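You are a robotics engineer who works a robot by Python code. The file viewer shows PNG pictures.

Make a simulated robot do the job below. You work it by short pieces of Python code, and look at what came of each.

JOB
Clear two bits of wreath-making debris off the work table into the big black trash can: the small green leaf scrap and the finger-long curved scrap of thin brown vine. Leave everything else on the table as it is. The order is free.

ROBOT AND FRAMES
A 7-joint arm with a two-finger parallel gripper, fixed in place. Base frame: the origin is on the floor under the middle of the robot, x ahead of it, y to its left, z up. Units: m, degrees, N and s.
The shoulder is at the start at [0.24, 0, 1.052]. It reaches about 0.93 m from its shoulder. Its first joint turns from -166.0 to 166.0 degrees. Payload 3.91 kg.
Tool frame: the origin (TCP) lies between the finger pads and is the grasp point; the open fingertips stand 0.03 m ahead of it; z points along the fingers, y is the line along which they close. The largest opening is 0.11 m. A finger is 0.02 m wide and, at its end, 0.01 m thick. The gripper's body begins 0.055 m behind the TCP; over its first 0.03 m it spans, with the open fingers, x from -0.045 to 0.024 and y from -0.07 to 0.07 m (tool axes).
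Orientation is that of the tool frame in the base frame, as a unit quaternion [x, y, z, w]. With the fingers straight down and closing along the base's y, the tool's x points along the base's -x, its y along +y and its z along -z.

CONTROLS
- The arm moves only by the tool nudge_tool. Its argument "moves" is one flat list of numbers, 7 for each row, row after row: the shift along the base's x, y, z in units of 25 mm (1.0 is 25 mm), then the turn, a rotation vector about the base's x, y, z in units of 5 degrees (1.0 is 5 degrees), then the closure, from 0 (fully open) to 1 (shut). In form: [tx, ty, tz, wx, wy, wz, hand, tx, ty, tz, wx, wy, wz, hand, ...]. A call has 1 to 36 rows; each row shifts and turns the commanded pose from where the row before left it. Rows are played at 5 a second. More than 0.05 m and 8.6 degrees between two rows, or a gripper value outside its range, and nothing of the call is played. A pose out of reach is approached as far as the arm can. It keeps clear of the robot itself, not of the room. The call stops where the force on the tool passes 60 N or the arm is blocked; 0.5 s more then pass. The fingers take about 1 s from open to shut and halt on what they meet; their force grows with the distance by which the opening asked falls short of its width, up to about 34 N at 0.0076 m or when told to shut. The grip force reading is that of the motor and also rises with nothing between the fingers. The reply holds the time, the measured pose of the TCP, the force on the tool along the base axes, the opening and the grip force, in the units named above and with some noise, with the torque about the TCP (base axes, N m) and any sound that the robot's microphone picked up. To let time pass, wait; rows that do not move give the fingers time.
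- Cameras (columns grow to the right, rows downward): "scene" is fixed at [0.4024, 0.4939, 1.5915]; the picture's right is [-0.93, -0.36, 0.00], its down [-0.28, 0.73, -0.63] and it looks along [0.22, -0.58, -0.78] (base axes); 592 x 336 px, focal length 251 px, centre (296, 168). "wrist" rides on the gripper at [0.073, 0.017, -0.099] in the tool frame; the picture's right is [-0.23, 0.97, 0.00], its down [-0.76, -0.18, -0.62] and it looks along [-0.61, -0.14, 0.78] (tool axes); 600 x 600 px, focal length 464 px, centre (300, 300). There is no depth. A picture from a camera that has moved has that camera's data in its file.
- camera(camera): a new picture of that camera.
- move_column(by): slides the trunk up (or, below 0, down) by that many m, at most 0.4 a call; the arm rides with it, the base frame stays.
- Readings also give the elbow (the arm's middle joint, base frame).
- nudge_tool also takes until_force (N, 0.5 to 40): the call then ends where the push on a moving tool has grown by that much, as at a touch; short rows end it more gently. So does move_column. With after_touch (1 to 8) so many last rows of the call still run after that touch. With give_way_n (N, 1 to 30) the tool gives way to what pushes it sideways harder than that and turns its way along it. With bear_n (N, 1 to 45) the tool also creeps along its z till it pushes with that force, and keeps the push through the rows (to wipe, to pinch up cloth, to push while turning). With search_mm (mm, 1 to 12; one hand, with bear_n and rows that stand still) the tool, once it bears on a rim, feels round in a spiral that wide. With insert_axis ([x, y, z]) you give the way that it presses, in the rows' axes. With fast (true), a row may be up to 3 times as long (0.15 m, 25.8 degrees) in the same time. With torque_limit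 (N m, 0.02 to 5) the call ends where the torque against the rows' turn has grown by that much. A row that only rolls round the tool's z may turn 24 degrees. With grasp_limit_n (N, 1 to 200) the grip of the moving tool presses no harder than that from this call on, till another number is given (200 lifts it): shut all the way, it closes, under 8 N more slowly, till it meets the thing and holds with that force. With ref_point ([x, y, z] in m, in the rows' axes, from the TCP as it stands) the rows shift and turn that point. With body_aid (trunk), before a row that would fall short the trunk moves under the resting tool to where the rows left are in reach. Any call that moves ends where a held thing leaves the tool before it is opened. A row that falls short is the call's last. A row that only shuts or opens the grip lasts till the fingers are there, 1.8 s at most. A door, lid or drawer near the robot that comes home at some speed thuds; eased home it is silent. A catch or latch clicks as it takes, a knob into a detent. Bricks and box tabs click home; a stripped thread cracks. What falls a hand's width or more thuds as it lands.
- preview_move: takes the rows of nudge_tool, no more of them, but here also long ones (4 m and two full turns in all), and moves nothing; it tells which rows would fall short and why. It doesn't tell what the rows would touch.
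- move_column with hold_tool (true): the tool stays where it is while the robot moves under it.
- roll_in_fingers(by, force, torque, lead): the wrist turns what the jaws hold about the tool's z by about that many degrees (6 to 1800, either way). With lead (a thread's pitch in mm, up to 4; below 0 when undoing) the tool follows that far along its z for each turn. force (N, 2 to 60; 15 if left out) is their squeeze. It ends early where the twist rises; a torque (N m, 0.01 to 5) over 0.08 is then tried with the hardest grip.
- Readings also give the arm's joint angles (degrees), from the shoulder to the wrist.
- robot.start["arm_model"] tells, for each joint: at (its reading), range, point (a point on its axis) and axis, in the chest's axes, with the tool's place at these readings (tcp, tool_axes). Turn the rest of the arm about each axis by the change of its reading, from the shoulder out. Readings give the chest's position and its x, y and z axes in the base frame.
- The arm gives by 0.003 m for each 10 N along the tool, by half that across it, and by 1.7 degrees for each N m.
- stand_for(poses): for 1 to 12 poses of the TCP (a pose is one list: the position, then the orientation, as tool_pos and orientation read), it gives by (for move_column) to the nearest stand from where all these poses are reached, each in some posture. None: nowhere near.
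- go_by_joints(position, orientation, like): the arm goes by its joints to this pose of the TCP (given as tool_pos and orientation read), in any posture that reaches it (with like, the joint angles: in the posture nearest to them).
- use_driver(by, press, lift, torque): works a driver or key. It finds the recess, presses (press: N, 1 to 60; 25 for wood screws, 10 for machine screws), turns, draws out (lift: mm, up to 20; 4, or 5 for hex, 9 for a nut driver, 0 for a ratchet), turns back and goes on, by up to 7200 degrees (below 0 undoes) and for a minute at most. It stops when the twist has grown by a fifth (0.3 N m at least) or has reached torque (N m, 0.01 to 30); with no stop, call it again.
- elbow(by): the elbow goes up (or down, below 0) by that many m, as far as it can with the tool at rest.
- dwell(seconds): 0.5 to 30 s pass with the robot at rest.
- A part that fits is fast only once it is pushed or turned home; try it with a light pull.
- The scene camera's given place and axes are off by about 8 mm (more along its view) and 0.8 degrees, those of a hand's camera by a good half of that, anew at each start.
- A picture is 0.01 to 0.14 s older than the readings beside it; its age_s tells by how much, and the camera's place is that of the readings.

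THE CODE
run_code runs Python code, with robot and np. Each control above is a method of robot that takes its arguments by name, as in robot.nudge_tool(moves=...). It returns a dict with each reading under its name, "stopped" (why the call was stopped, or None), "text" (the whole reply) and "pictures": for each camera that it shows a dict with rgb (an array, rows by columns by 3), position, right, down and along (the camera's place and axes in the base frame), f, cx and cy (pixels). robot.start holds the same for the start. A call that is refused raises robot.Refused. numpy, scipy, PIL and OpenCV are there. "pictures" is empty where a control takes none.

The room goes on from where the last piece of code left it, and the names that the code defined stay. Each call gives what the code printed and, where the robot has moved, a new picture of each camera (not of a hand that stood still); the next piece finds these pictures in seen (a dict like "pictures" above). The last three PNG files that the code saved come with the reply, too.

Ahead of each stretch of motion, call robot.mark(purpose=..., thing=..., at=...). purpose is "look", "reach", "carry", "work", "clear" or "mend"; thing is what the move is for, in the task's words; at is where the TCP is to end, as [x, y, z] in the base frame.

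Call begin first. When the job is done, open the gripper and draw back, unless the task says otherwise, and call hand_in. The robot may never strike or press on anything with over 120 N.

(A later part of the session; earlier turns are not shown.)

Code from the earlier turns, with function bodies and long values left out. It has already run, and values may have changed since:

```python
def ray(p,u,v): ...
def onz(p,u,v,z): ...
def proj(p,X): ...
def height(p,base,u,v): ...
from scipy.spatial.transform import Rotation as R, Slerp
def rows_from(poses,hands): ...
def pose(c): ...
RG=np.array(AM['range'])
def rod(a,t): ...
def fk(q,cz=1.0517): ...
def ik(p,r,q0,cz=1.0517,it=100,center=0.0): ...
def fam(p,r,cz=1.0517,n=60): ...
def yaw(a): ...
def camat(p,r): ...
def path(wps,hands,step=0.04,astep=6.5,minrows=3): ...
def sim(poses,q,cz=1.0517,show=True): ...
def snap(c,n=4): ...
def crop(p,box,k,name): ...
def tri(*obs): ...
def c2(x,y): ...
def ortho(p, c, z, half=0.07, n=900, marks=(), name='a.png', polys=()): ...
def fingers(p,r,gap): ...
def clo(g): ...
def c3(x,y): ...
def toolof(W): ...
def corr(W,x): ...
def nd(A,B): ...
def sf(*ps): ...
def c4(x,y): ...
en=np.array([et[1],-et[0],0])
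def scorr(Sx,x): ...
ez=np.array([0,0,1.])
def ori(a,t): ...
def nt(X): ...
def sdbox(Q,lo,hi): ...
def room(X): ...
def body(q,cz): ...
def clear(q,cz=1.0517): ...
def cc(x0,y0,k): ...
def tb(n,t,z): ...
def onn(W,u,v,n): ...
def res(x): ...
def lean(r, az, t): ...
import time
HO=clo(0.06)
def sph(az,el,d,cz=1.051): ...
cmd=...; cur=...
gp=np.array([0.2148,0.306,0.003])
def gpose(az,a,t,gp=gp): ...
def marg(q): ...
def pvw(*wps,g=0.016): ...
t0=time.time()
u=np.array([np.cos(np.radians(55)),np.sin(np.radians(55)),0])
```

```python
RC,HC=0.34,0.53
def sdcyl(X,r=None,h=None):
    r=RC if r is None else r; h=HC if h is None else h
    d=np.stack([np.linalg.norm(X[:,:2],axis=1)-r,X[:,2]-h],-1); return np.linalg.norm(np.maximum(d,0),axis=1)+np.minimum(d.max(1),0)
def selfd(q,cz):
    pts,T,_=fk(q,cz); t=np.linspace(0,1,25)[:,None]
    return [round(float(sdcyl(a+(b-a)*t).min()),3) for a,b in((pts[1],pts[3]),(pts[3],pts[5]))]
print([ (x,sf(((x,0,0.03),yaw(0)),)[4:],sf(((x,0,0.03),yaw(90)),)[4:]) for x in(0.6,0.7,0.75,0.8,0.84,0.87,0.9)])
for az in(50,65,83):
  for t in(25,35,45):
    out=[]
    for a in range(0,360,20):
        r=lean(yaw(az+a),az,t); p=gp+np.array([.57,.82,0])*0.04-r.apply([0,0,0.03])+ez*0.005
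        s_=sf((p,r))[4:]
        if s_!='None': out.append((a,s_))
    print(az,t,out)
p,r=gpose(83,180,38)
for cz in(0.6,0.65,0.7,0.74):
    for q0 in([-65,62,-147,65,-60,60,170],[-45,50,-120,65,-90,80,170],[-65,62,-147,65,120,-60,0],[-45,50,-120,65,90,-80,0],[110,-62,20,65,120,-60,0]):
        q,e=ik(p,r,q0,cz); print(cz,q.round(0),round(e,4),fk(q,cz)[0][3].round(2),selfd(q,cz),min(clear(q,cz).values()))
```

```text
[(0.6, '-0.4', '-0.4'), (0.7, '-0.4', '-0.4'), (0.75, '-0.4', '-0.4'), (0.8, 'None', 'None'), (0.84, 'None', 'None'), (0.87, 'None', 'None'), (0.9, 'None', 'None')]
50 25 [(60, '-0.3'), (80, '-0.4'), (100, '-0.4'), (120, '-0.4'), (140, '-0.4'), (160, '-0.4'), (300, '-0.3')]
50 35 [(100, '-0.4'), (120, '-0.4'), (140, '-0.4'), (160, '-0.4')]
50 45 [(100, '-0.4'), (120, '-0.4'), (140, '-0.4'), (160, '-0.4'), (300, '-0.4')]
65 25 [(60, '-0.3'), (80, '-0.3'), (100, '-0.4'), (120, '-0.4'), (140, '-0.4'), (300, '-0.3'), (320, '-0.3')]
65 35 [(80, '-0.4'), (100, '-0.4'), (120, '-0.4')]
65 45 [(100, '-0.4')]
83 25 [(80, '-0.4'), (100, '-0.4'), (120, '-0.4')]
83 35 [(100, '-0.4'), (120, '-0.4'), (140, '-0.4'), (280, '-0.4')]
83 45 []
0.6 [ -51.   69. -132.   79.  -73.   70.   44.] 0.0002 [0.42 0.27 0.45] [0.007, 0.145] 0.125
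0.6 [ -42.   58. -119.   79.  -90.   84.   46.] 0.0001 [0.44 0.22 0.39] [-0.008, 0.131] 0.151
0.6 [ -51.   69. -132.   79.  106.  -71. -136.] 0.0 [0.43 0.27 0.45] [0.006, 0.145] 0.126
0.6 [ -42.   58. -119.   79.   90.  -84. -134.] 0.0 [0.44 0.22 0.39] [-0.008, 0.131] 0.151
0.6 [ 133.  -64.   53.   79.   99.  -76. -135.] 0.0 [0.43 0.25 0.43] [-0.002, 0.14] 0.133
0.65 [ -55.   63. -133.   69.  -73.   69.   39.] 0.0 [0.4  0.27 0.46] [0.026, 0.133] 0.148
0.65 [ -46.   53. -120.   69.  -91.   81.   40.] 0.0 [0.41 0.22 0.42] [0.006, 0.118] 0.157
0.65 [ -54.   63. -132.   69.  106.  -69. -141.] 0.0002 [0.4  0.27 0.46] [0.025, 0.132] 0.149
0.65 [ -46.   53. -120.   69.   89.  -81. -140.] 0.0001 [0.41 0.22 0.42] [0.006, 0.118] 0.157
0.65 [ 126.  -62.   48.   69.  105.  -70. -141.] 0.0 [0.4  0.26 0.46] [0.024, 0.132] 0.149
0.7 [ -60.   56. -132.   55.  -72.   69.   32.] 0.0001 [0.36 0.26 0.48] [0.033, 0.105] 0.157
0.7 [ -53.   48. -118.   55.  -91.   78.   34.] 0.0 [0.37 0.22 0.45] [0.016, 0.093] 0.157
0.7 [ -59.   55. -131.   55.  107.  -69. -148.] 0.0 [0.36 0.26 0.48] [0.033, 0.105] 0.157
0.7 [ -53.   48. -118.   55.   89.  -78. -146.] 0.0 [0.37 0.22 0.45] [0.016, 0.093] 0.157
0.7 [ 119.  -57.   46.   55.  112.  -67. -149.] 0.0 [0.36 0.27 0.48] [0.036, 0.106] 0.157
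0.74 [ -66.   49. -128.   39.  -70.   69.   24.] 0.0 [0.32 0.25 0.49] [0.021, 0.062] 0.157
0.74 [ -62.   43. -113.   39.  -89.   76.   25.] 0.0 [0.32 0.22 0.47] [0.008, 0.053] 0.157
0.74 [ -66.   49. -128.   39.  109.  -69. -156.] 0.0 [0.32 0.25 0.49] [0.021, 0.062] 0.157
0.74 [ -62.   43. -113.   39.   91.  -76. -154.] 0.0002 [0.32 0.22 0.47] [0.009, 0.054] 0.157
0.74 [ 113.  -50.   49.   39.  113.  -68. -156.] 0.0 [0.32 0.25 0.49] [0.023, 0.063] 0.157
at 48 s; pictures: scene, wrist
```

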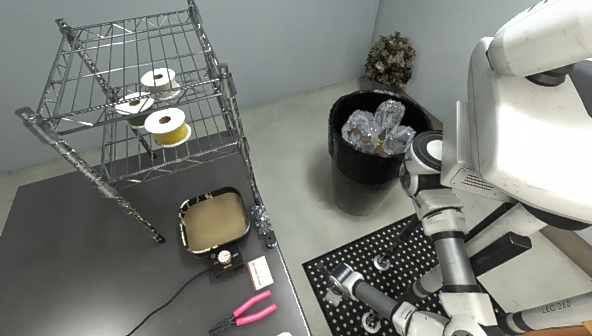

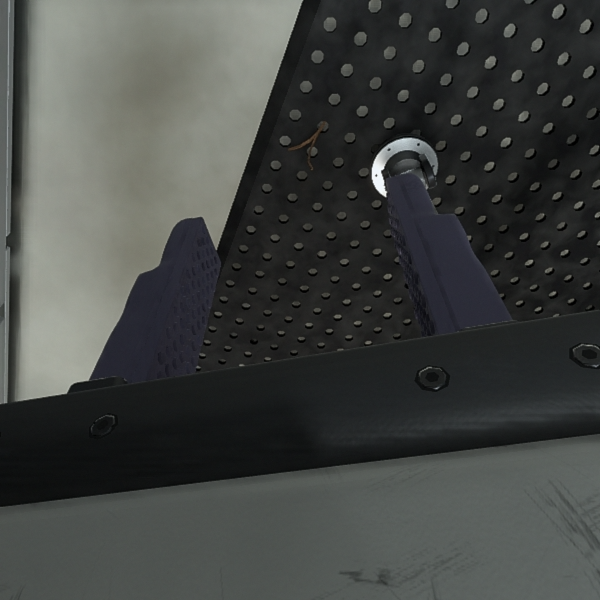

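```python
def best(p,r,cz):
    b=None
    for q0 in([-65,62,-147,65,-60,60,40],[110,-62,10,65,120,-60,-140],[100,-62,-10,65,150,-60,-140],[120,-62,35,65,-70,60,40],[100,-62,0,65,-10,60,40],[150,-62,0,65,-10,60,40],[-110,62,147,65,60,60,0],[-40,50,-120,65,-90,80,40]):
        q,e=ik(p,r,q0,cz,it=40)
        if e<1e-3:
            s_=selfd(q,cz)
            if b is None or min(s_)>min(b[0]): b=(s_,q.round(0))
    return b
for az,t,a in((50,25,60),(65,25,60),(65,25,320),(83,35,120),(83,25,100),(65,45,100)):
    r=lean(yaw(az+a),az,t); p=gp+np.array([.57,.82,0])*0.04-r.apply([0,0,0.03])+ez*0.005
    by=float(sf((p,r))[4:]); print(az,t,a,by,best(p,r,1.053+by))
for xy in((0.2,0.42),(0.15,0.44),(0.1,0.46),(0.05,0.47),(0.0,0.48),(-0.05,0.48),(0.45,0),(0.43,0.1)):
    o={}
    for a in range(0,360,30):
        s_=sf(((*xy,0.035),yaw(a)))[4:]
        if s_!='None': o.setdefault(float(s_),[]).append(a)
    print(xy,o,[best(np.array([*xy,0.035]),yaw(v[0]),1.053+k) for k,v in o.items()])
```

```text
50 25 60 -0.3 ([0.086, 0.109], array([111., -63.,  18.,  52., 162., -35., -29.]))
65 25 60 -0.3 ([0.076, 0.095], array([107., -62.,  18.,  49., 157., -40., -36.]))
65 25 320 -0.3 ([0.07, 0.103], array([ 119.,  -56.,   38.,   49.,  -59.,   48., -103.]))
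83 35 120 -0.4 ([0.041, 0.133], array([ -66.,   71., -147.,   62.,  -50.,   59.,   87.]))
83 25 100 -0.4 ([0.059, 0.149], array([ -61.,   75., -147.,   75.,  -64.,   48.,  120.]))
65 45 100 -0.4 ([0.023, 0.119], array([113., -66.,  28.,  47., 153., -68., -77.]))
(0.2, 0.42) {-0.3: [0, 150], -0.4: [180, 210]} [([0.082, 0.091], array([105., -64.,  27.,  58., -83.,  25., -35.])), ([0.066, 0.123], array([ -66.,   78., -147.,   82., -100.,   33.,  160.]))]
(0.15, 0.44) {-0.3: [0, 30, 150, 180], -0.4: [210]} [([0.059, 0.06], array([ 95., -63.,  27.,  50., -69.,  25., -41.])), ([0.058, 0.113], array([ -74.,   77., -147.,   76.,  -92.,   32.,  129.]))]
(0.1, 0.46) {-0.4: [210]} [([0.046, 0.093], array([ -83.,   77., -147.,   69.,  -82.,   33.,  125.]))]
(0.05, 0.47) {} []
(0.0, 0.48) {} []
(-0.05, 0.48) {} []
(0.45, 0) {-0.3: [60, 90, 120, 150]} [([0.119, 0.11], array([141., -62., -19.,  91., 149.,  35.,  14.]))]
(0.43, 0.1) {-0.3: [60, 90, 120, 150, 240], -0.2: [180, 210]} [([0.109, 0.102], array([ 121.,  -64.,  -16.,   91.,  -29.,  -31., -148.])), ([0.141, 0.101], array([ 142.,  -51.,   -6.,   64.,  159.,   14., -117.]))]
at 48 s; pictures: scene, wrist
```

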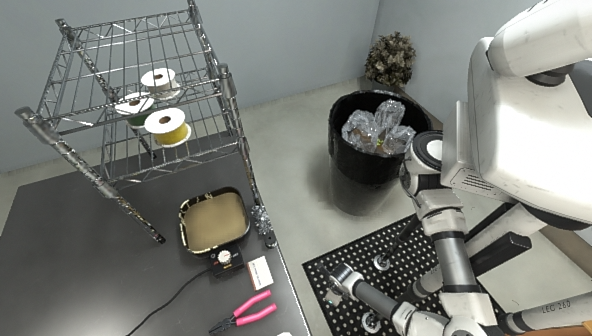

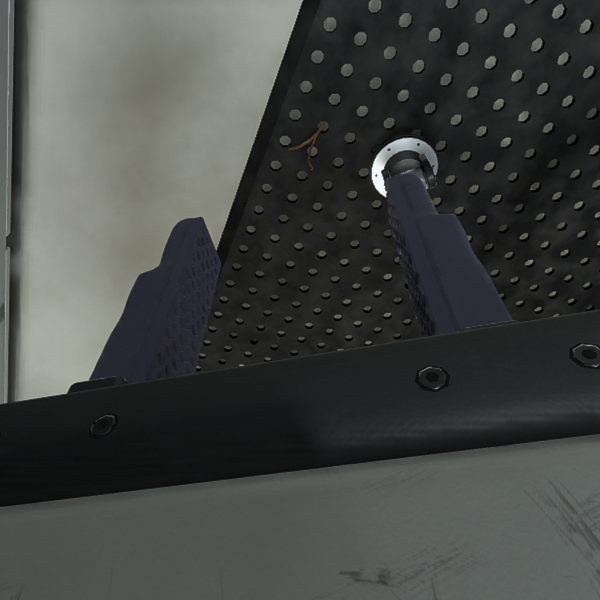

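```python
import re
Z=R.from_euler('z',-60,degrees=True)
def probe(az,a,t,g=0.016,dz=0.24):
    p,r=gpose(az,a,t); p=Z.apply(p)+ez*dz; r=Z*r; ur=Z.apply([0.574,0.819,0])
    offs=np.arange(0.05,-0.032,-0.004)
    W=[((0.46,0.2,0.52),yaw(170)),(p+ur*0.1+ez*0.1,Slerp([0,1],R.concatenate([yaw(170),r]))(0.7))]+[(p+ur*o,r) for o in offs]
    tx=pvw(*W,g=g)
    if tx.startswith('every'): return 'all'
    n=int(re.search(r'row (\d+)',tx).group(1)); why=re.search(r'\(row \d+: (.{22})',tx).group(1)
    return (round(float(offs[n-4]),3) if n>3 else 'row%d'%n, why)
for a in(180,0):
    for t in(20,25,30,35,40,45,50):
        print(a,t,probe(83,a,t),probe(75,a,t),probe(83,a,t,g=0.06))
```

```text
180 20 (0.006, 'joint 3 at its end (1 ') (0.002, 'joint 3 at its end (1 ') (0.006, 'joint 3 at its end (1 ')
180 25 (0.002, 'the arm would meet the') (-0.002, 'the arm would meet the') (0.002, 'the arm would meet the')
180 30 (0.002, 'the arm would meet the') (-0.002, 'the arm would meet the') (0.002, 'the arm would meet the')
180 35 (0.002, 'the arm would meet the') (-0.006, 'the arm would meet the') (0.002, 'the arm would meet the')
180 40 (-0.002, 'the arm would meet the') (-0.006, 'the arm would meet the') (-0.002, 'the arm would meet the')
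180 45 (-0.002, 'the arm would meet the') (-0.006, 'the arm would meet the') (-0.002, 'the arm would meet the')
180 50 ('row3', 'the arm is stretched; ') ('row3', 'the arm is stretched; ') ('row3', 'the arm is stretched; ')
0 20 (0.026, 'the arm would meet the') (0.026, 'the arm would meet the') (0.026, 'the arm would meet the')
0 25 (0.01, 'the arm would meet the') (0.01, 'the arm would meet the') (0.01, 'the arm would meet the')
0 30 (0.002, 'the arm would meet the') (-0.002, 'the arm would meet the') (0.002, 'the arm would meet the')
0 35 (0.002, 'the arm would meet the') (-0.006, 'the arm would meet the') (0.002, 'the arm would meet the')
0 40 (-0.002, 'the arm would meet the') (-0.006, 'the arm would meet the') (-0.002, 'the arm would meet the')
0 45 (-0.002, 'the arm would meet the') (-0.006, 'the arm would meet the') (-0.002, 'the arm would meet the')
0 50 ('row3', 'the arm is stretched; ') ('row3', 'the arm is stretched; ') ('row3', 'the arm is stretched; ')
at 48 s; pictures: scene, wrist
```

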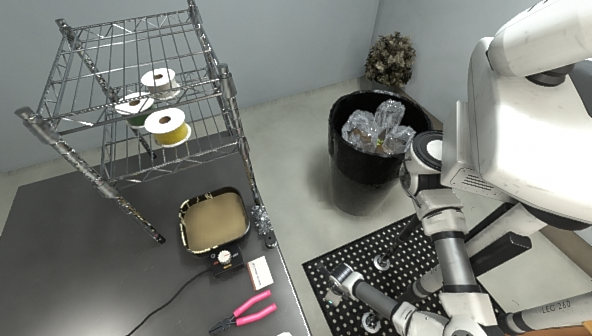

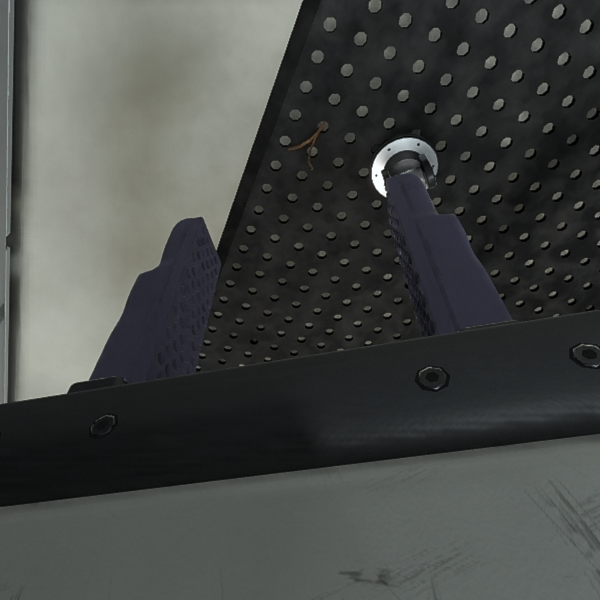

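```python
from scipy.optimize import minimize
CZ=1.053; HC=0.52
def evalpath(qa,qb,cz=CZ,n=13):
    T=[];cs=[];cr=[];Wp=[]
    for t in np.linspace(0,1,n):
        q=qa+(qb-qa)*t; X,rad=body(q,cz); pts=fk(q,cz)[0]; T.append(pts[7]);Wp.append(pts[5])
        X=np.vstack([X,pts[7]]);rad=np.r_[rad,0.04]
        cs.append((sdcyl(X)-rad).min()); cr.append(min((v-rad).min() for v in room(X).values()))
    T=np.array(T); d=T[-1]-T[0]; s=np.clip((T-T[0])@d/max(d@d,1e-9),0,1)
    dev=np.linalg.norm(T-T[0]-s[:,None]*d,axis=1).max(); sink=min(T[0,2],T[-1,2])-T[:,2].min()
    return dict(L=np.linalg.norm(np.diff(T,axis=0),axis=1).sum(),LW=np.linalg.norm(np.diff(Wp,axis=0),axis=1).sum(),dev=dev,sink=sink,self=min(cs),room=min(cr),T=T)
pg,rg=gpose(83,180,27)
for cz in(0.66,0.69,0.72,0.75):
    q,e=ik(pg,rg,[-66,71,-147,62,-50,59,30],cz); q[2]=-146;q,e=ik(pg,rg,q,cz); print(cz,q.round(0),selfd(q,cz),fk(q,cz)[0][3].round(2))
pB=pg+np.array([0.02,0.035,0.07+0.35])
qB,e=ik(pB,rg,[-66,71,-145,62,-50,59,30],CZ); print('B',pB,qB.round(0),e,clear(qB,CZ),fk(qB,CZ)[0][3])
p0=np.array(cur['tool_pos'])
def cost(x):
    qA=np.r_[x[:2],140,x[2:6]];qM=x[6:13]; c=0
    pts,T,_=fk(qA,CZ); c+=np.linalg.norm(pts[7]-p0)+0.5*np.linalg.norm(pts[5]-p0-ez*.205)
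    for a,b in((qA,qM),(qM,qB)):
        E_=evalpath(a,b,n=9); c+=E_['L']+0.5*E_['LW']+20*(max(0,E_['dev']-0.13)+max(0,E_['sink']-0.02)+max(0,min(0.04,1)-E_['self'])+max(0,0.04-E_['room']))
        c+=0.0000015*((b-a)**2).sum()
    return c
x0=np.array([-30,45,35,60,20,-20, -20,22,0,15,0,15,0.])
bd=[(-160,160),(10,100),(25,130),(-150,150),(12,100),(-160,160),(-160,160),(8,100),(-140,140),(10,100),(-150,150),(-100,100),(-160,160)]
t0=time.time();f=minimize(cost,x0,method='Powell',bounds=bd,options=dict(maxfev=2500));print(f.fun,cost(x0),time.time()-t0)
x=f.x;qA=np.r_[x[:2],140,x[2:6]];qM=x[6:13]
print(qA.round(0),qM.round(0))
for a,b in((qA,qM),(qM,qB)): print(evalpath(a,b))
```

```text
0.66 [ -61.   73. -147.   79.  -69.   47.   46.] [0.068, 0.122] [0.39 0.3  0.52]
0.69 [ -62.   68. -147.   73.  -68.   47.   43.] [0.076, 0.119] [0.38 0.29 0.53]
0.72 [ -64.   63. -147.   65.  -66.   47.   39.] [0.079, 0.112] [0.36 0.29 0.53]
0.75 [ -67.   58. -147.   56.  -62.   47.   34.] [0.076, 0.096] [0.34 0.28 0.54]
B [0.2354 0.3457 0.4543] [ -61.   77. -147.   78.  -62.   49.   40.] 2.1862473835954857e-06 {'table': 0.027, 'cab': 0.137, 'post': 0.242, 'shelf': 0.273, 'can': 0.328} [0.3906 0.3105 0.9433]
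3.098100053650543 17.965522752989393 16.97822594642639
[-132.   85.  140.   26. -112.   96.   40.] [-101.   68.  -71.   10.  -49.  100.   39.]
{'L': np.float64(0.6342198819483135), 'LW': np.float64(0.3811160598293312), 'dev': np.float64(0.12566786251540898), 'sink': np.float64(0.0), 'self': np.float64(0.24212761360198307), 'room': np.float64(0.04003572775595892), 'T': array([[-0.0887,  0.6667,  1.0438],
       [-0.0717,  0.6689,  1.0853],
       [-0.0702,  0.662 ,  1.1197],
       [-0.0819,  0.6488,  1.1422],
       [-0.1034,  0.6319,  1.1492],
       [-0.1299,  0.6138,  1.1387],
       [-0.1563,  0.5963,  1.1104],
       [-0.1776,  0.5804,  1.0657],
       [-0.1893,  0.5667,  1.0075],
       [-0.1881,  0.555 ,  0.9396],
       [-0.1721,  0.5448,  0.8666],
       [-0.1407,  0.5355,  0.7933],
       [-0.0947,  0.5264,  0.724 ]])}
{'L': np.float64(0.5010845952306615), 'LW': np.float64(0.3624042073685908), 'dev': np.float64(0.07644056170398228), 'sink': np.float64(0.0), 'self': np.float64(0.03311067476164398), 'room': np.float64(0.02709543642530223), 'T': array([[-0.0947,  0.5264,  0.724 ],
       [-0.0836,  0.5373,  0.7124],
       [-0.0699,  0.5447,  0.6972],
       [-0.0534,  0.5485,  0.6784],
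       [-0.0336,  0.5483,  0.6564],
       [-0.0103,  0.5436,  0.6316],
       [ 0.0166,  0.534 ,  0.6047],
       [ 0.047 ,  0.5189,  0.5765],
       [ 0.0808,  0.4977,  0.5479],
       [ 0.1174,  0.4701,  0.5201],
       [ 0.1561,  0.4356,  0.4944],
       [ 0.1958,  0.3941,  0.472 ],
       [ 0.2354,  0.3457,  0.4543]])}
at 48 s; pictures: none, as the robot has not moved
```

```python
def unpack(x): return np.r_[x[:2],138,x[2:6]],x[6:13],np.r_[x[13:15],-138,x[15:19]]
def cost(x):
    qA,qM,qB=unpack(x); c=0
    pts=fk(qA,CZ)[0]; c+=np.linalg.norm(pts[7]-p0)+0.5*np.linalg.norm(pts[5]-p0-ez*.205)
    pts=fk(qB,CZ)[0]; c+=np.linalg.norm(pts[7]-pg)+0.5*np.linalg.norm(pts[5]-pg+rg.apply([0,0,.205]))
    c+=0.00001*(((qA-cur['joint angles'])[4:]**2).sum()+((qB[4:]-[-66,47,39])**2).sum())
    for a,b in((qA,qM),(qM,qB)):
        E_=evalpath(a,b,n=9); c+=E_['L']+0.5*E_['LW']+300*(max(0,E_['dev']-0.12)**2+max(0,E_['sink']-0.015)**2+max(0,0.05-E_['self'])**2+max(0,0.10-E_['room'])**2+max(0,np.abs(E_['T'][:,1]).max()-0.15)**2)
        c+=0.00001*((b-a)**2).sum()
    return c
x0=np.array([-15,50,35,60,20,-20, -5,30,0,12,0,15,0., 10,50,35,-60,20,20])
bd=[(-90,90),(10,100),(35,130),(-150,150),(18,100),(-160,160),(-90,90),(8,100),(-40,40),(14,100),(-150,150),(12,100),(-160,160),(-90,90),(10,100),(30,130),(-150,150),(18,100),(-160,160)]
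t0=time.time();f=minimize(lambda y:cost(y*30),x0/30,method='L-BFGS-B',bounds=np.array(bd)/30,options=dict(maxfun=3000,eps=1e-4));print(f.fun,cost(x0),time.time()-t0)
qA,qM,qB=unpack(f.x*30)
for q in(qA,qM,qB):
    pts,T,_=fk(q,CZ);print(q.round(0),pts[[3,5,7]].round(3).tolist(),T[:,2],T[:,0])
for a,b in((qA,qM),(qM,qB),(qA,qB)): print(evalpath(a,b))
```

```text
2.7407724686539487 11.948951438419375 23.82171392440796
[-56.  32. 138.  35. 150.  24.   2.] [[0.356, 0.128, 0.735], [0.486, 0.109, 0.398], [0.515, 0.151, 0.199]] [ 0.1411  0.2035 -0.9689] [ 0.5405 -0.8357 -0.0968]
[-15.  20.  -8.  14. 103.  12.  20.] [[0.388, 0.045, 0.726], [0.551, 0.096, 0.407], [0.665, 0.09, 0.237]] [ 0.5562 -0.0303 -0.8305] [0.1972 0.9756 0.0965]
[  29.   29. -138.   30.   47.   18.   32.] [[0.385, -0.052, 0.726], [0.488, 0.006, 0.384], [0.558, 0.11, 0.221]] [ 0.3402  0.5075 -0.7917] [-0.6915 -0.4355 -0.5763]
{'L': np.float64(0.2888730112012219), 'LW': np.float64(0.23246200158401936), 'dev': np.float64(0.06157933420706147), 'sink': np.float64(0.0), 'self': np.float64(0.04970610922952614), 'room': np.float64(0.138670449608784), 'T': array([[0.5152, 0.1506, 0.1995],
       [0.5623, 0.1291, 0.2106],
       [0.6036, 0.1119, 0.2232],
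       [0.6387, 0.0991, 0.236 ],
       [0.6676, 0.0904, 0.248 ],
       [0.6898, 0.0855, 0.2581],
       [0.7054, 0.0837, 0.2654],
       [0.7143, 0.0844, 0.2693],
       [0.7166, 0.0865, 0.2696],
       [0.7124, 0.0891, 0.2661],
       [0.7021, 0.0913, 0.2591],
       [0.686 , 0.0919, 0.2491],
       [0.6647, 0.0903, 0.2366]])}
{'L': np.float64(0.3124283475683214), 'LW': np.float64(0.18216628769604337), 'dev': np.float64(0.1018519599256854), 'sink': np.float64(0.0), 'self': np.float64(0.046079273288401355), 'room': np.float64(0.10927260695279307), 'T': array([[0.6647, 0.0903, 0.2366],
       [0.6899, 0.0959, 0.252 ],
       [0.7102, 0.1036, 0.2662],
       [0.725 , 0.113 , 0.2783],
       [0.7335, 0.1232, 0.2873],
       [0.7356, 0.1335, 0.2927],
       [0.7308, 0.1426, 0.2939],
       [0.7189, 0.1496, 0.2906],
       [0.7001, 0.153 , 0.2829],
       [0.6742, 0.1518, 0.2712],
       [0.6417, 0.1448, 0.2562],
       [0.6028, 0.131 , 0.2392],
       [0.558 , 0.1098, 0.2215]])}
{'L': np.float64(1.049077699254852), 'LW': np.float64(0.6918681366217507), 'dev': np.float64(0.44346636245750387), 'sink': np.float64(0.0), 'self': np.float64(0.0460792732884013), 'room': np.float64(0.09770658648480077), 'T': array([[0.5152, 0.1506, 0.1995],
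       [0.6194, 0.103 , 0.234 ],
       [0.7143, 0.0664, 0.2823],
       [0.7956, 0.0455, 0.3387],
       [0.8596, 0.0432, 0.3951],
       [0.903 , 0.0595, 0.4423],
       [0.9237, 0.0905, 0.4716],
       [0.92  , 0.129 , 0.4767],
       [0.8915, 0.1653, 0.4551],
       [0.8384, 0.1888, 0.4098],
       [0.7624, 0.1907, 0.3482],
       [0.6671, 0.1649, 0.2813],
       [0.558 , 0.1098, 0.2215]])}
at 48 s; pictures: none, as the robot has not moved
```

```python
HV=clo(0.017)
wA=(np.array([0.54,0.09,0.215]),lean(yaw(190),220,8))
poses,h=path([cmd,(np.array([0.44,0.185,0.45]),yaw(177)),wA],[HO,clo(0.03),HV],step=0.04)
h[-4:]=HV
qs=sim(poses,cur['joint angles'],cz=CZ,show=False)
for (p,r),q in zip(poses[1:],qs): print(p.round(3),q.round(0),fk(q)[0][3].round(2),clear(q,CZ))
rows=rows_from(poses,h)
pv=robot.preview_move(moves=rows)['text'];print(pv)
if pv.startswith('every') and min(min(clear(q,CZ).values()) for q in qs)>0.06:
    robot.mark(purpose='mend',thing='scrap of thin brown vine',at=[float(x) for x in wA[0]])
    cur=robot.nudge_tool(moves=rows); print(cur['text']); cmd=poses[-1]
```

```text
[0.37  0.226 0.547] [-115.   83.  143.  124.  132.   54.  -18.] [0.11 0.33 0.98] {'table': 0.11, 'cab': 0.192, 'post': 0.267, 'shelf': 0.379, 'can': 0.328}
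[0.384 0.218 0.528] [-113.   79.  143.  122.  134.   55.  -20.] [0.12 0.33 0.96] {'table': 0.114, 'cab': 0.187, 'post': 0.261, 'shelf': 0.379, 'can': 0.328}
[0.406 0.206 0.5  ] [-110.   74.  143.  117.  136.   56.  -23.] [0.14 0.32 0.92] {'table': 0.121, 'cab': 0.181, 'post': 0.256, 'shelf': 0.379, 'can': 0.328}
[0.426 0.194 0.471] [-107.   68.  142.  112.  137.   57.  -25.] [0.16 0.32 0.89] {'table': 0.127, 'cab': 0.175, 'post': 0.257, 'shelf': 0.379, 'can': 0.328}
[0.445 0.181 0.442] [-105.   63.  142.  106.  139.   57.  -27.] [0.18 0.3  0.86] {'table': 0.136, 'cab': 0.171, 'post': 0.264, 'shelf': 0.378, 'can': 0.328}
[0.462 0.169 0.411] [-103.   57.  141.  100.  142.   56.  -30.] [0.2  0.29 0.83] {'table': 0.149, 'cab': 0.17, 'post': 0.278, 'shelf': 0.377, 'can': 0.328}
[0.478 0.156 0.38 ] [-101.   52.  140.   94.  145.   55.  -31.] [0.21 0.27 0.81] {'table': 0.164, 'cab': 0.17, 'post': 0.293, 'shelf': 0.377, 'can': 0.328}
[0.492 0.143 0.347] [-98.  47. 139.  87. 148.  53. -33.] [0.23 0.24 0.78] {'table': 0.179, 'cab': 0.171, 'post': 0.308, 'shelf': 0.377, 'can': 0.328}
[0.505 0.13  0.315] [-96.  41. 137.  79. 151.  50. -34.] [0.24 0.22 0.76] {'table': 0.193, 'cab': 0.173, 'post': 0.32, 'shelf': 0.376, 'can': 0.328}
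[0.517 0.117 0.282] [-92.  35. 133.  69. 153.  47. -35.] [0.26 0.19 0.74] {'table': 0.206, 'cab': 0.177, 'post': 0.33, 'shelf': 0.376, 'can': 0.328}
[0.529 0.103 0.248] [-85.  28. 126.  58. 156.  42. -35.] [0.28 0.15 0.73] {'table': 0.221, 'cab': 0.183, 'post': 0.331, 'shelf': 0.375, 'can': 0.328}
[0.536 0.094 0.226] [-77.  24. 117.  48. 157.  38. -34.] [0.3  0.12 0.72] {'table': 0.229, 'cab': 0.188, 'post': 0.321, 'shelf': 0.374, 'can': 0.328}
[0.54  0.09  0.215] [-69.  22. 111.  42. 157.  35. -35.] [0.32 0.11 0.71] {'table': 0.23, 'cab': 0.191, 'post': 0.314, 'shelf': 0.372, 'can': 0.328}
every row is in reach
clock: 50.7
tool_pos: [0.538, 0.0904, 0.2135]
orientation: [0.994, 0.085, 0.057, -0.041]
ft_force: [-0.8, 0.1, 0.4]
ft_torque: [-0.02, -0.02, 0.06]
finger_gap: 0.0172
grip_force: 0.1
joint angles: [-69.4, 23.4, 113.4, 42.9, 156.3, 35.1, -36.1]
elbow: [0.3122, 0.1084, 0.717]
joints allow a turn about the tool's z of: [240.0, -140.0]
trunk travel left (down, up): [-0.566, 0.116]
chest position: [0.1396, -0.0001, 1.0512]
chest axes: [[1.0, 0.0, -0.0001], [0.0, 1.0, 0.0001], [0.0001, -0.0001, 1.0]]
at 51 s; pictures: scene, wrist
```

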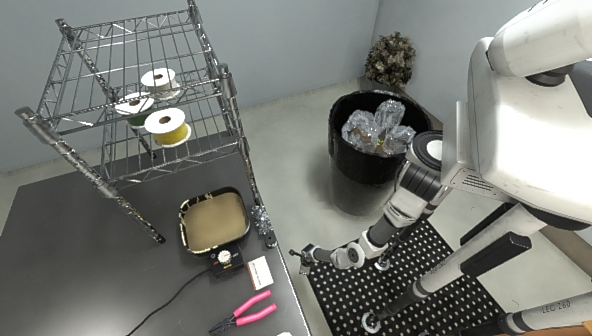

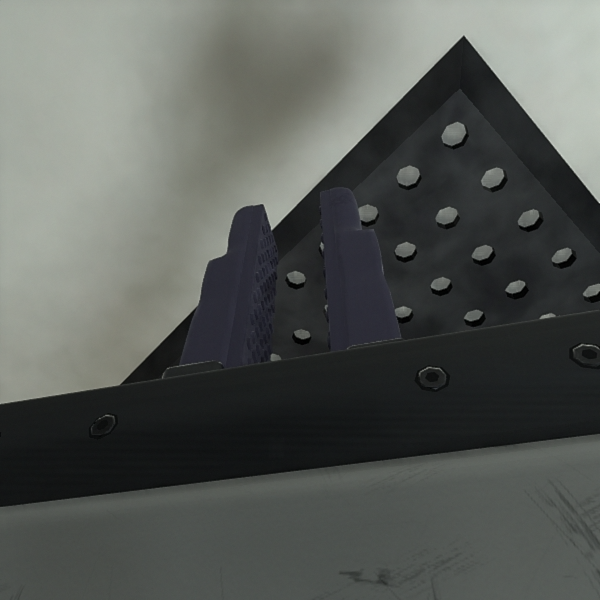

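```python
CZ=cur['chest position'][2]
print([(t,sf(gpose(83,180,t))) for t in(20,24,27,30,35)])
qA=np.array(cur['joint angles'])
def unpack(x): return x[:7],np.r_[x[7:9],-138,x[9:13]]
def cost(x):
    qM,qB=unpack(x); c=0
    pts=fk(qB,CZ)[0]; c+=np.linalg.norm(pts[7]-pg)+0.5*np.linalg.norm(pts[5]-pg+rg.apply([0,0,.205]))
    c+=0.00003*(((qB[4:]-[-66,47,39])**2).sum())
    for a,b in((qA,qM),(qM,qB)):
        E_=evalpath(a,b,n=9); c+=E_['L']+0.5*E_['LW']+300*(max(0,E_['dev']-0.12)**2+max(0,E_['sink']-0.015)**2+max(0,0.045-E_['self'])**2*(a is not qA)+max(0,0.12-E_['room'])**2+max(0,np.abs(E_['T'][:,1]).max()-0.12)**2)
        c+=0.00001*((b-a)**2).sum()
    return c
x0=np.array([-5,22,-8,14,60,12,0., 35,30,35,-40,20,30])
bd=[(-90,90),(18,100),(-40,40),(14,100),(-150,150),(12,100),(-160,160),(-90,90),(10,100),(32,130),(-150,150),(18,100),(-160,160)]
f=minimize(lambda y:cost(y*30),x0/30,method='L-BFGS-B',bounds=np.array(bd)/30,options=dict(maxfun=2500,eps=1e-4));print(f.fun)
qM,qB=unpack(f.x*30)
for q in(qA,qM,qB):
    pts,T,_=fk(q,CZ);print(q.round(0),pts[[3,5,7]].round(3).tolist(),T[:,2],T[:,0],selfd(q,CZ))
for a,b in((qA,qM),(qM,qB)): print(evalpath(a,b))
```

```text
[(20, 'by: None'), (24, 'by: None'), (27, 'by: None'), (30, 'by: None'), (35, 'by: None')]
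2.1625684794514055
[-69.  23. 113.  43. 156.  35. -36.] [[0.316, 0.111, 0.715], [0.517, 0.072, 0.417], [0.538, 0.091, 0.214]] [ 0.1045  0.0925 -0.9902] [0.9789 0.1665 0.1189] [0.195, 0.098]
[ -3.  18. -27.  14.  73.  12.  -4.] [[0.38, 0.024, 0.719], [0.534, 0.056, 0.393], [0.663, 0.053, 0.233]] [ 0.6261 -0.0112 -0.7796] [-0.5837  0.6562 -0.4782] [0.203, 0.123]
[  40.   29. -138.   32.  -17.   18.   28.] [[0.373, -0.081, 0.725], [0.484, -0.034, 0.383], [0.507, 0.064, 0.205]] [ 0.1144  0.4792 -0.8702] [ 0.1135 -0.8765 -0.4678] [0.209, 0.098]
{'L': np.float64(0.2712677207875688), 'LW': np.float64(0.2178279273478966), 'dev': np.float64(0.07618149151753399), 'sink': np.float64(0.0), 'self': np.float64(0.041726123985025045), 'room': np.float64(0.13302642460072778), 'T': array([[0.5383, 0.0912, 0.2154],
       [0.5765, 0.0889, 0.2264],
       [0.6115, 0.0855, 0.2381],
       [0.6428, 0.0818, 0.25  ],
       [0.6698, 0.0788, 0.261 ],
       [0.6916, 0.0767, 0.2703],
       [0.7078, 0.0757, 0.277 ],
       [0.7175, 0.0755, 0.2802],
       [0.7205, 0.0753, 0.2793],
       [0.7164, 0.0742, 0.2739],
       [0.7052, 0.0709, 0.2642],
       [0.6871, 0.0644, 0.2508],
       [0.6627, 0.0533, 0.2347]])}
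{'L': np.float64(0.33422954566280993), 'LW': np.float64(0.16988654900042643), 'dev': np.float64(0.08908146754163386), 'sink': np.float64(0.0), 'self': np.float64(0.04118716916412584), 'room': np.float64(0.1502227089162538), 'T': array([[0.6627, 0.0533, 0.2347],
       [0.6859, 0.0624, 0.2496],
       [0.7032, 0.0731, 0.2625],
       [0.7141, 0.0848, 0.2728],
       [0.7182, 0.0966, 0.2796],
       [0.7153, 0.1073, 0.2823],
       [0.7051, 0.1159, 0.2808],
       [0.6879, 0.1211, 0.275 ],
       [0.6638, 0.1218, 0.2654],
       [0.6331, 0.1171, 0.2526],
       [0.5964, 0.1062, 0.2377],
       [0.5542, 0.0885, 0.222 ],
       [0.5071, 0.064 , 0.2068]])}
at 51 s; pictures: scene, wrist
```

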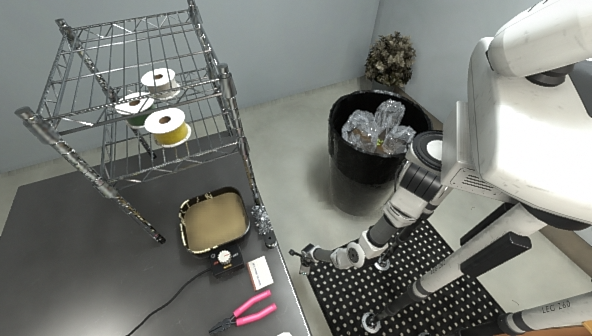

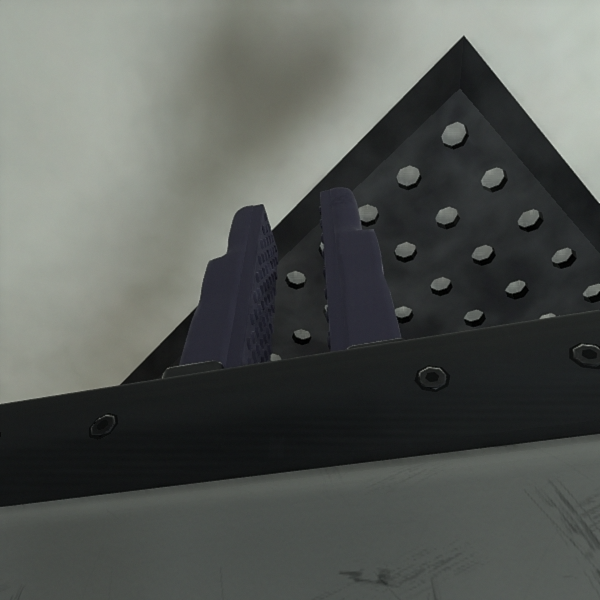

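```python
def goq(q):
    pts,T,_=fk(q,CZ)
    return robot.go_by_joints(position=[float(x) for x in pts[7]],orientation=[float(x) for x in R.from_matrix(T).as_quat()],like=[float(x) for x in q]),(pts[7],R.from_matrix(T))
robot.mark(purpose='mend',thing='scrap of thin brown vine',at=[float(x) for x in fk(qB,CZ)[0][7]])
try:
    cur,cmd=goq(qM); print(cur['text'])
    E_=evalpath(np.array(cur['joint angles']),qB); print({k:v for k,v in E_.items() if k!='T'})
    if cur['stopped'] is None and E_['dev']<0.16 and E_['sink']<0.03 and E_['room']>0.08 and E_['self']>0.02:
        cur,cmd=goq(qB); print(cur['text'])
except robot.Refused as ex: print('refused',ex)
```

```text
clock: 55.1
tool_pos: [0.6646, 0.0526, 0.2335]
orientation: [0.334, 0.883, 0.111, 0.311]
ft_force: [-0.2, 0.0, -0.3]
ft_torque: [0.01, 0.01, -0.02]
finger_gap: 0.0172
grip_force: 0.1
joint angles: [-4.9, 18.8, -23.3, 12.2, 68.3, 12.0, -0.4]
elbow: [0.3838, 0.0281, 0.7199]
trunk travel left (down, up): [-0.566, 0.116]
chest position: [0.1395, 0.0, 1.0517]
chest axes: [[1.0, 0.0, 0.0], [0.0, 1.0, 0.0], [0.0, 0.0, 1.0]]
{'L': np.float64(0.34116252438631345), 'LW': np.float64(0.1777207561908546), 'dev': np.float64(0.09112892004686188), 'sink': np.float64(0.0), 'self': np.float64(0.04118716916412584), 'room': np.float64(0.1533940386812258)}
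clock: 58.8
tool_pos: [0.5056, 0.0635, 0.2056]
orientation: [0.712, -0.654, -0.124, -0.226]
ft_force: [0.0, 0.6, -0.1]
ft_torque: [-0.04, -0.03, -0.01]
finger_gap: 0.0172
grip_force: 0.0
joint angles: [40.1, 29.5, -138.8, 32.1, -13.7, 17.9, 26.1]
elbow: [0.3724, -0.0802, 0.7241]
trunk travel left (down, up): [-0.566, 0.116]
chest position: [0.1395, 0.0, 1.0512]
chest axes: [[1.0, 0.0, 0.0], [0.0, 1.0, 0.0], [0.0, 0.0, 1.0]]
at 59 s; pictures: scene, wrist
```

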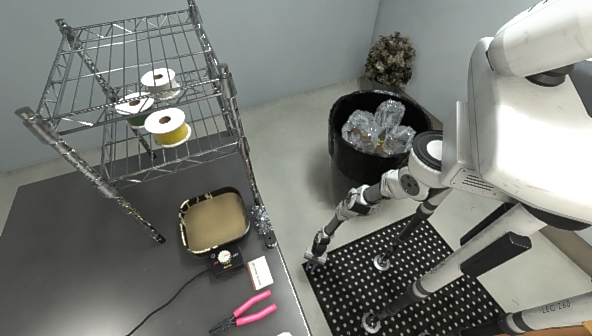

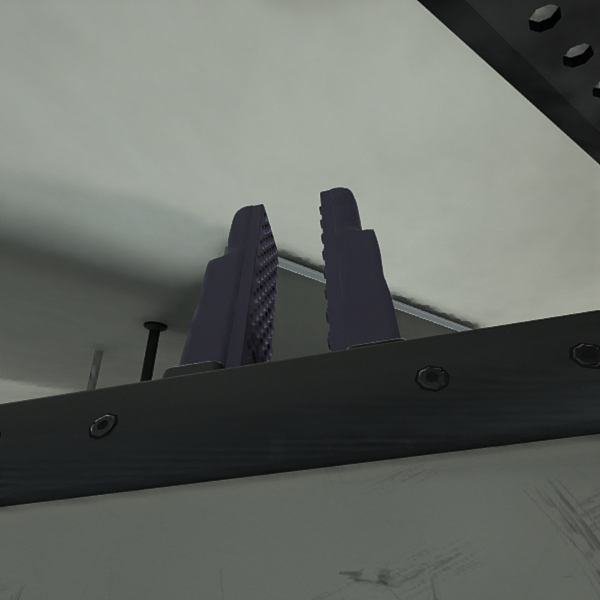

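```python
q=np.array(cur['joint angles'])
for cz in np.linspace(CZ,0.71,8)[1:]:
    q,e=ik(*cmd,q,cz); print(round(cz,2),q.round(0),fk(q,cz)[0][3].round(2),selfd(q,cz),min(clear(q,cz).values()))
robot.mark(purpose='mend',thing='scrap of thin brown vine',at=[float(x) for x in cmd[0]])
cur=robot.move_column(by=-0.34,hold_tool=True); print(cur['text'])
```

```text
1.0 [  53.   40. -147.   57.  -53.    9.   65.] [ 0.38 -0.16  0.71] [0.202, 0.107] 0.155
0.95 [  63.   46. -147.   73. -105.   13.  112.] [ 0.37 -0.2   0.68] [0.179, 0.101] 0.109
0.9 [  70.   50. -146.   86. -120.   20.  125.] [ 0.35 -0.23  0.65] [0.153, 0.093] 0.078
0.86 [  75.   54. -145.   96. -126.   26.  130.] [ 0.33 -0.26  0.62] [0.128, 0.086] 0.056
0.81 [  79.   58. -144.  106. -129.   32.  134.] [ 0.32 -0.28  0.59] [0.109, 0.082] 0.038
0.76 [  81.   62. -142.  115. -130.   37.  137.] [ 0.31 -0.3   0.56] [0.09, 0.083] 0.023
0.71 [  82.   66. -139.  122. -129.   41.  140.] [ 0.31 -0.31  0.54] [0.068, 0.086] 0.01
clock: 59.9
tool_pos: [0.5067, 0.063, 0.2064]
orientation: [0.711, -0.654, -0.123, -0.226]
ft_force: [0.2, -0.2, 0.0]
ft_torque: [-0.03, 0.05, 0.0]
finger_gap: 0.0172
grip_force: 0.1
joint angles: [45.3, 35.6, -145.9, 44.7, -14.6, 11.9, 30.3]
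elbow: [0.3874, -0.1191, 0.7218]
out of reach, approached as far as the arm can: row 1
trunk travel left (down, up): [-0.546, 0.137]
chest position: [0.1406, -0.0007, 1.0313]
chest axes: [[1.0, 0.0, 0.0], [0.0, 1.0, 0.0], [0.0, 0.0, 1.0]]
at 60 s; pictures: scene, wrist
```

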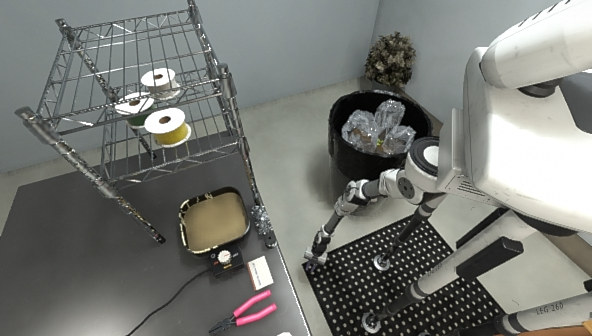

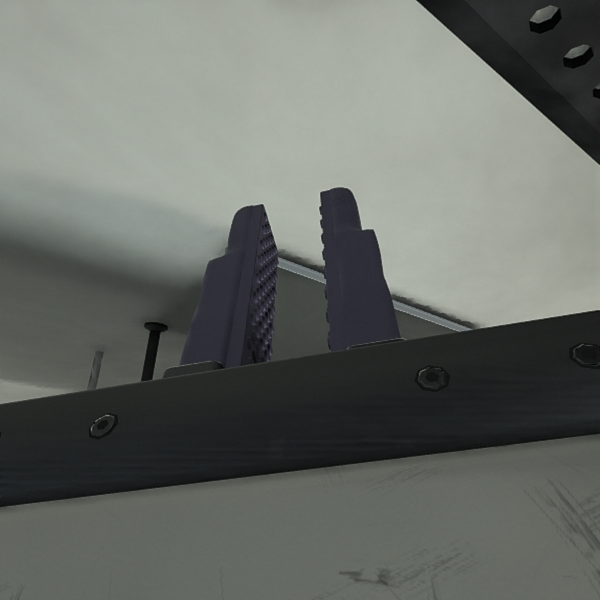

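```python
CZ=cur['chest position'][2]; cmd=pose(cur)
pB=pg+np.array([0.018,0.03,0.06+0.285])
q0=np.array(cur['joint angles'])
qB,e=ik(pB,rg,[-66,60,-143,55,-60,50,35],CZ);print(pB,qB.round(0),e,clear(qB,CZ))
wps=[cmd]
for t in(0.25,0.5,0.75):
    pts,T,_=fk(q0+(qB-q0)*t+np.array([0,0,4,0,0,0,0]),CZ); wps.append((pts[7],R.from_matrix(T)))
wps.append((pB,rg))
poses,h=path(wps,[HV]*5,step=0.035,astep=7.8)
qs=sim(poses,q0,cz=CZ,show=False)
for (p,r),q in zip(poses[1:],qs):
    X,rad=body(q,CZ)
    print(p.round(3),q.round(0),fk(q,CZ)[0][3].round(2),clear(q,CZ),round((sdcyl(X)-rad).min(),3))
rows=rows_from(poses,h)
print(robot.preview_move(moves=rows)['text'])
for d in(0.05,0.1,0.2,0.285): print(clear(qs[-1],CZ-d),selfd(qs[-1],CZ-d))
print(robot.preview_move(moves=rows+rows_from([poses[-1],(pg+ez*0.285,rg)],[HV]))['text'])
```

```text
[0.2334 0.3407 0.3793] [ -63.   68. -146.   67.  -63.   50.   36.] 1.0319343782805464e-06 {'table': 0.039, 'cab': 0.148, 'post': 0.252, 'shelf': 0.31, 'can': 0.328}
[0.508 0.072 0.21 ] [  44.   36. -146.   46.  -15.   12.   30.] [ 0.39 -0.12  0.72] {'table': 0.317, 'cab': 0.242, 'post': 0.335, 'shelf': 0.38, 'can': 0.192} 0.053
[0.509 0.09  0.217] [  40.   38. -146.   47.  -16.   13.   30.] [ 0.4  -0.11  0.73] {'table': 0.306, 'cab': 0.222, 'post': 0.325, 'shelf': 0.377, 'can': 0.199} 0.063
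[0.511 0.116 0.227] [  34.   40. -146.   49.  -17.   14.   31.] [ 0.42 -0.1   0.74] {'table': 0.286, 'cab': 0.194, 'post': 0.308, 'shelf': 0.372, 'can': 0.211} 0.078
[0.512 0.141 0.237] [  29.   41. -145.   49.  -18.   16.   30.] [ 0.44 -0.09  0.74] {'table': 0.263, 'cab': 0.169, 'post': 0.289, 'shelf': 0.365, 'can': 0.227} 0.093
[0.51  0.165 0.247] [  24.   43. -144.   50.  -19.   18.   30.] [ 0.45 -0.07  0.75] {'table': 0.241, 'cab': 0.149, 'post': 0.27, 'shelf': 0.357, 'can': 0.244} 0.106
[0.506 0.188 0.256] [  19.   44. -144.   50.  -21.   20.   29.] [ 0.46 -0.05  0.75] {'table': 0.22, 'cab': 0.137, 'post': 0.25, 'shelf': 0.349, 'can': 0.261} 0.115
[0.498 0.209 0.264] [  14.   46. -144.   51.  -22.   22.   29.] [ 0.48 -0.04  0.76] {'table': 0.198, 'cab': 0.123, 'post': 0.228, 'shelf': 0.339, 'can': 0.281} 0.117
[0.487 0.227 0.272] [   8.   47. -144.   52.  -24.   23.   29.] [ 0.49 -0.02  0.77] {'table': 0.176, 'cab': 0.108, 'post': 0.206, 'shelf': 0.328, 'can': 0.3} 0.117
[0.474 0.244 0.28 ] [   4.   49. -144.   53.  -25.   25.   29.] [0.49 0.01 0.77] {'table': 0.156, 'cab': 0.102, 'post': 0.186, 'shelf': 0.316, 'can': 0.314} 0.116
[0.458 0.26  0.287] [  -1.   50. -145.   54.  -27.   26.   29.] [0.5  0.03 0.78] {'table': 0.137, 'cab': 0.099, 'post': 0.167, 'shelf': 0.306, 'can': 0.322} 0.113
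[0.44  0.274 0.294] [  -6.   52. -145.   55.  -28.   28.   29.] [0.5  0.05 0.79] {'table': 0.119, 'cab': 0.098, 'post': 0.15, 'shelf': 0.296, 'can': 0.327} 0.11
[0.422 0.287 0.301] [ -10.   53. -145.   56.  -30.   29.   29.] [0.5  0.07 0.79] {'table': 0.102, 'cab': 0.088, 'post': 0.136, 'shelf': 0.286, 'can': 0.328} 0.107
[0.403 0.299 0.308] [ -16.   55. -146.   57.  -31.   30.   29.] [0.5  0.09 0.8 ] {'table': 0.084, 'cab': 0.08, 'post': 0.122, 'shelf': 0.276, 'can': 0.328} 0.104
[0.384 0.309 0.316] [ -21.   57. -147.   59.  -33.   31.   30.] [0.5  0.12 0.81] {'table': 0.068, 'cab': 0.075, 'post': 0.114, 'shelf': 0.268, 'can': 0.328} 0.102
[0.365 0.319 0.324] [ -26.   58. -147.   60.  -35.   32.   30.] [0.49 0.14 0.82] {'table': 0.055, 'cab': 0.071, 'post': 0.112, 'shelf': 0.263, 'can': 0.328} 0.101
[0.347 0.327 0.331] [ -30.   60. -147.   60.  -37.   34.   31.] [0.49 0.17 0.83] {'table': 0.045, 'cab': 0.07, 'post': 0.117, 'shelf': 0.26, 'can': 0.328} 0.1
[0.329 0.334 0.338] [ -35.   61. -147.   61.  -39.   35.   31.] [0.48 0.19 0.83] {'table': 0.038, 'cab': 0.07, 'post': 0.126, 'shelf': 0.261, 'can': 0.328} 0.099
[0.313 0.339 0.345] [ -39.   63. -147.   62.  -41.   37.   31.] [0.46 0.21 0.84] {'table': 0.032, 'cab': 0.073, 'post': 0.14, 'shelf': 0.264, 'can': 0.328} 0.098
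[0.298 0.342 0.352] [ -44.   64. -147.   63.  -45.   39.   32.] [0.45 0.23 0.85] {'table': 0.028, 'cab': 0.081, 'post': 0.156, 'shelf': 0.268, 'can': 0.328} 0.094
[0.283 0.344 0.358] [ -48.   65. -147.   64.  -49.   41.   34.] [0.44 0.25 0.85] {'table': 0.027, 'cab': 0.09, 'post': 0.174, 'shelf': 0.274, 'can': 0.328} 0.083
[0.27  0.344 0.363] [ -52.   66. -147.   65.  -52.   43.   35.] [0.42 0.26 0.86] {'table': 0.027, 'cab': 0.103, 'post': 0.193, 'shelf': 0.282, 'can': 0.328} 0.072
[0.258 0.343 0.369] [ -55.   67. -147.   66.  -56.   45.   36.] [0.41 0.27 0.86] {'table': 0.029, 'cab': 0.117, 'post': 0.212, 'shelf': 0.291, 'can': 0.328} 0.057
[0.245 0.342 0.374] [ -59.   68. -147.   67.  -59.   47.   36.] [0.39 0.29 0.87] {'table': 0.033, 'cab': 0.132, 'post': 0.233, 'shelf': 0.301, 'can': 0.328} 0.042
[0.237 0.341 0.378] [ -62.   68. -147.   67.  -61.   48.   36.] [0.38 0.29 0.87] {'table': 0.037, 'cab': 0.143, 'post': 0.247, 'shelf': 0.307, 'can': 0.328} 0.032
[0.233 0.341 0.379] [ -63.   69. -147.   67.  -62.   49.   36.] [0.37 0.3  0.87] {'table': 0.039, 'cab': 0.148, 'post': 0.254, 'shelf': 0.311, 'can': 0.328} 0.027
every row is in reach
{'table': 0.039, 'cab': 0.147, 'post': 0.258, 'shelf': 0.338, 'can': 0.328} [0.332, 0.154]
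{'table': 0.049, 'cab': 0.147, 'post': 0.268, 'shelf': 0.367, 'can': 0.328} [0.287, 0.147]
{'table': 0.115, 'cab': 0.147, 'post': 0.304, 'shelf': 0.433, 'can': 0.328} [0.2, 0.137]
{'table': 0.189, 'cab': 0.147, 'post': 0.348, 'shelf': 0.494, 'can': 0.328} [0.126, 0.135]
every row is in reach
at 60 s; pictures: scene, wrist
```

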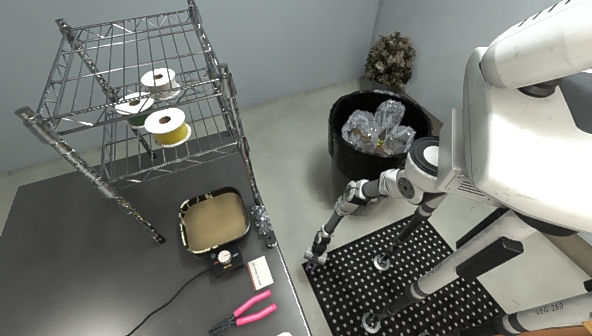

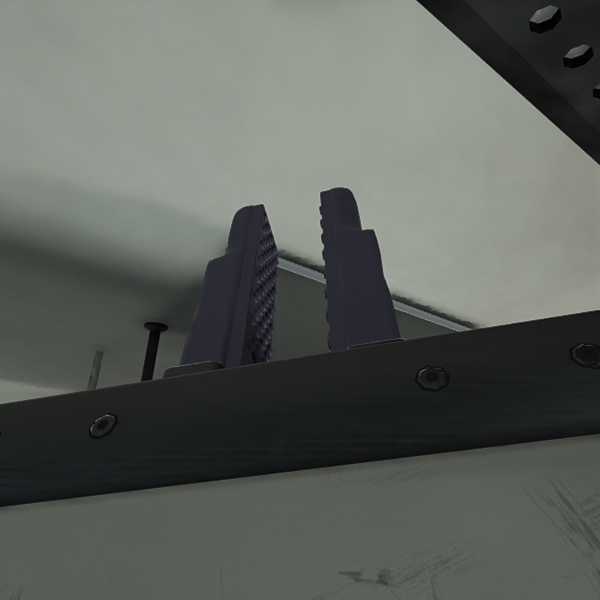

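```python
print(clear(q0,CZ-0.1),selfd(q0,CZ-0.1))
robot.mark(purpose='mend',thing='scrap of thin brown vine',at=[float(x) for x in pg])
cur=robot.move_column(by=-0.10); print(cur['text'])
CZ=cur['chest position'][2]; cmd=pose(cur)
pB=pg+np.array([0.018,0.03,0.05+0.165])
q0=np.array(cur['joint angles'])
qB,e=ik(pB,rg,[-66,60,-143,55,-60,50,35],CZ);print(pB,qB.round(0),e,clear(qB,CZ))
wps=[cmd]
for t,k in((0.25,0.02),(0.5,0.03),(0.75,0.02)):
    pts,T,_=fk(q0+(qB-q0)*t+np.array([0,0,4,0,0,0,0]),CZ); wps.append((pts[7]-en*k-ez*k*0.5,R.from_matrix(T)))
wps.append((pB,rg))
poses,h=path(wps,[HV]*5,step=0.035,astep=7.8)
qs=sim(poses,q0,cz=CZ,show=False)
for (p,r),q in list(zip(poses[1:],qs))[::2]:
    X,rad=body(q,CZ)
    print(p.round(3),q.round(0),fk(q,CZ)[0][3].round(2),clear(q,CZ),round((sdcyl(X)-rad).min(),3))
rows=rows_from(poses,h)
print(robot.preview_move(moves=rows)['text'])
```

```text
{'table': 0.328, 'cab': 0.251, 'post': 0.356, 'shelf': 0.411, 'can': 0.193} [0.119, 0.083]
clock: 61.7
tool_pos: [0.5072, 0.0631, 0.1049]
orientation: [0.711, -0.654, -0.123, -0.226]
ft_force: [0.3, 0.0, 0.2]
ft_torque: [-0.01, 0.0, -0.01]
finger_gap: 0.0172
grip_force: 0.1
joint angles: [45.2, 35.8, -146.1, 45.0, -13.9, 11.7, 29.9]
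elbow: [0.3854, -0.1174, 0.6249]
trunk travel left (down, up): [-0.446, 0.237]
chest position: [0.1403, 0.0001, 0.9306]
chest axes: [[1.0, 0.0, 0.0], [0.0, 1.0, 0.0], [0.0, 0.0, 1.0]]
[0.2334 0.3407 0.2493] [ -64.   63. -146.   59.  -62.   50.   33.] 5.6050689919280034e-08 {'table': 0.079, 'cab': 0.149, 'post': 0.283, 'shelf': 0.382, 'can': 0.328}
[0.507 0.071 0.107] [  44.   36. -146.   45.  -14.   12.   29.] [ 0.39 -0.12  0.62] {'table': 0.327, 'cab': 0.243, 'post': 0.354, 'shelf': 0.411, 'can': 0.194} 0.029
[0.504 0.109 0.119] [  36.   38. -146.   47.  -17.   15.   29.] [ 0.41 -0.1   0.63] {'table': 0.311, 'cab': 0.203, 'post': 0.339, 'shelf': 0.411, 'can': 0.211} 0.049
[0.496 0.153 0.133] [  26.   40. -145.   48.  -20.   18.   27.] [ 0.44 -0.07  0.64] {'table': 0.285, 'cab': 0.168, 'post': 0.318, 'shelf': 0.408, 'can': 0.24} 0.069
[0.479 0.191 0.145] [  16.   42. -144.   48.  -23.   22.   26.] [ 0.46 -0.04  0.65] {'table': 0.257, 'cab': 0.149, 'post': 0.294, 'shelf': 0.403, 'can': 0.272} 0.085
[0.451 0.222 0.155] [   6.   45. -145.   50.  -26.   24.   26.] [ 0.47 -0.01  0.66] {'table': 0.223, 'cab': 0.134, 'post': 0.267, 'shelf': 0.393, 'can': 0.307} 0.086
[0.416 0.248 0.165] [  -4.   47. -146.   52.  -29.   26.   26.] [0.48 0.04 0.66] {'table': 0.19, 'cab': 0.133, 'post': 0.241, 'shelf': 0.383, 'can': 0.326} 0.077
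[0.38  0.273 0.176] [ -14.   50. -147.   54.  -33.   28.   27.] [0.48 0.08 0.68] {'table': 0.157, 'cab': 0.116, 'post': 0.217, 'shelf': 0.372, 'can': 0.328} 0.071
[0.345 0.295 0.19 ] [ -25.   53. -147.   56.  -38.   30.   30.] [0.48 0.13 0.69] {'table': 0.127, 'cab': 0.103, 'post': 0.203, 'shelf': 0.363, 'can': 0.328} 0.07
[0.313 0.313 0.204] [ -35.   56. -147.   57.  -41.   34.   30.] [0.46 0.18 0.7 ] {'table': 0.103, 'cab': 0.097, 'post': 0.205, 'shelf': 0.36, 'can': 0.328} 0.074
[0.286 0.327 0.218] [ -45.   59. -147.   58.  -46.   38.   31.] [0.43 0.22 0.72] {'table': 0.086, 'cab': 0.101, 'post': 0.221, 'shelf': 0.362, 'can': 0.328} 0.074
[0.263 0.334 0.231] [ -53.   61. -147.   59.  -52.   42.   33.] [0.4  0.25 0.73] {'table': 0.077, 'cab': 0.115, 'post': 0.245, 'shelf': 0.368, 'can': 0.328} 0.06
[0.243 0.339 0.243] [ -61.   63. -147.   59.  -57.   47.   33.] [0.37 0.28 0.74] {'table': 0.076, 'cab': 0.136, 'post': 0.272, 'shelf': 0.377, 'can': 0.328} 0.038
[0.233 0.341 0.249] [ -65.   64. -147.   59.  -60.   49.   32.] [0.35 0.29 0.75] {'table': 0.078, 'cab': 0.149, 'post': 0.285, 'shelf': 0.382, 'can': 0.328} 0.027
every row is in reach
at 62 s; pictures: scene, wrist
```

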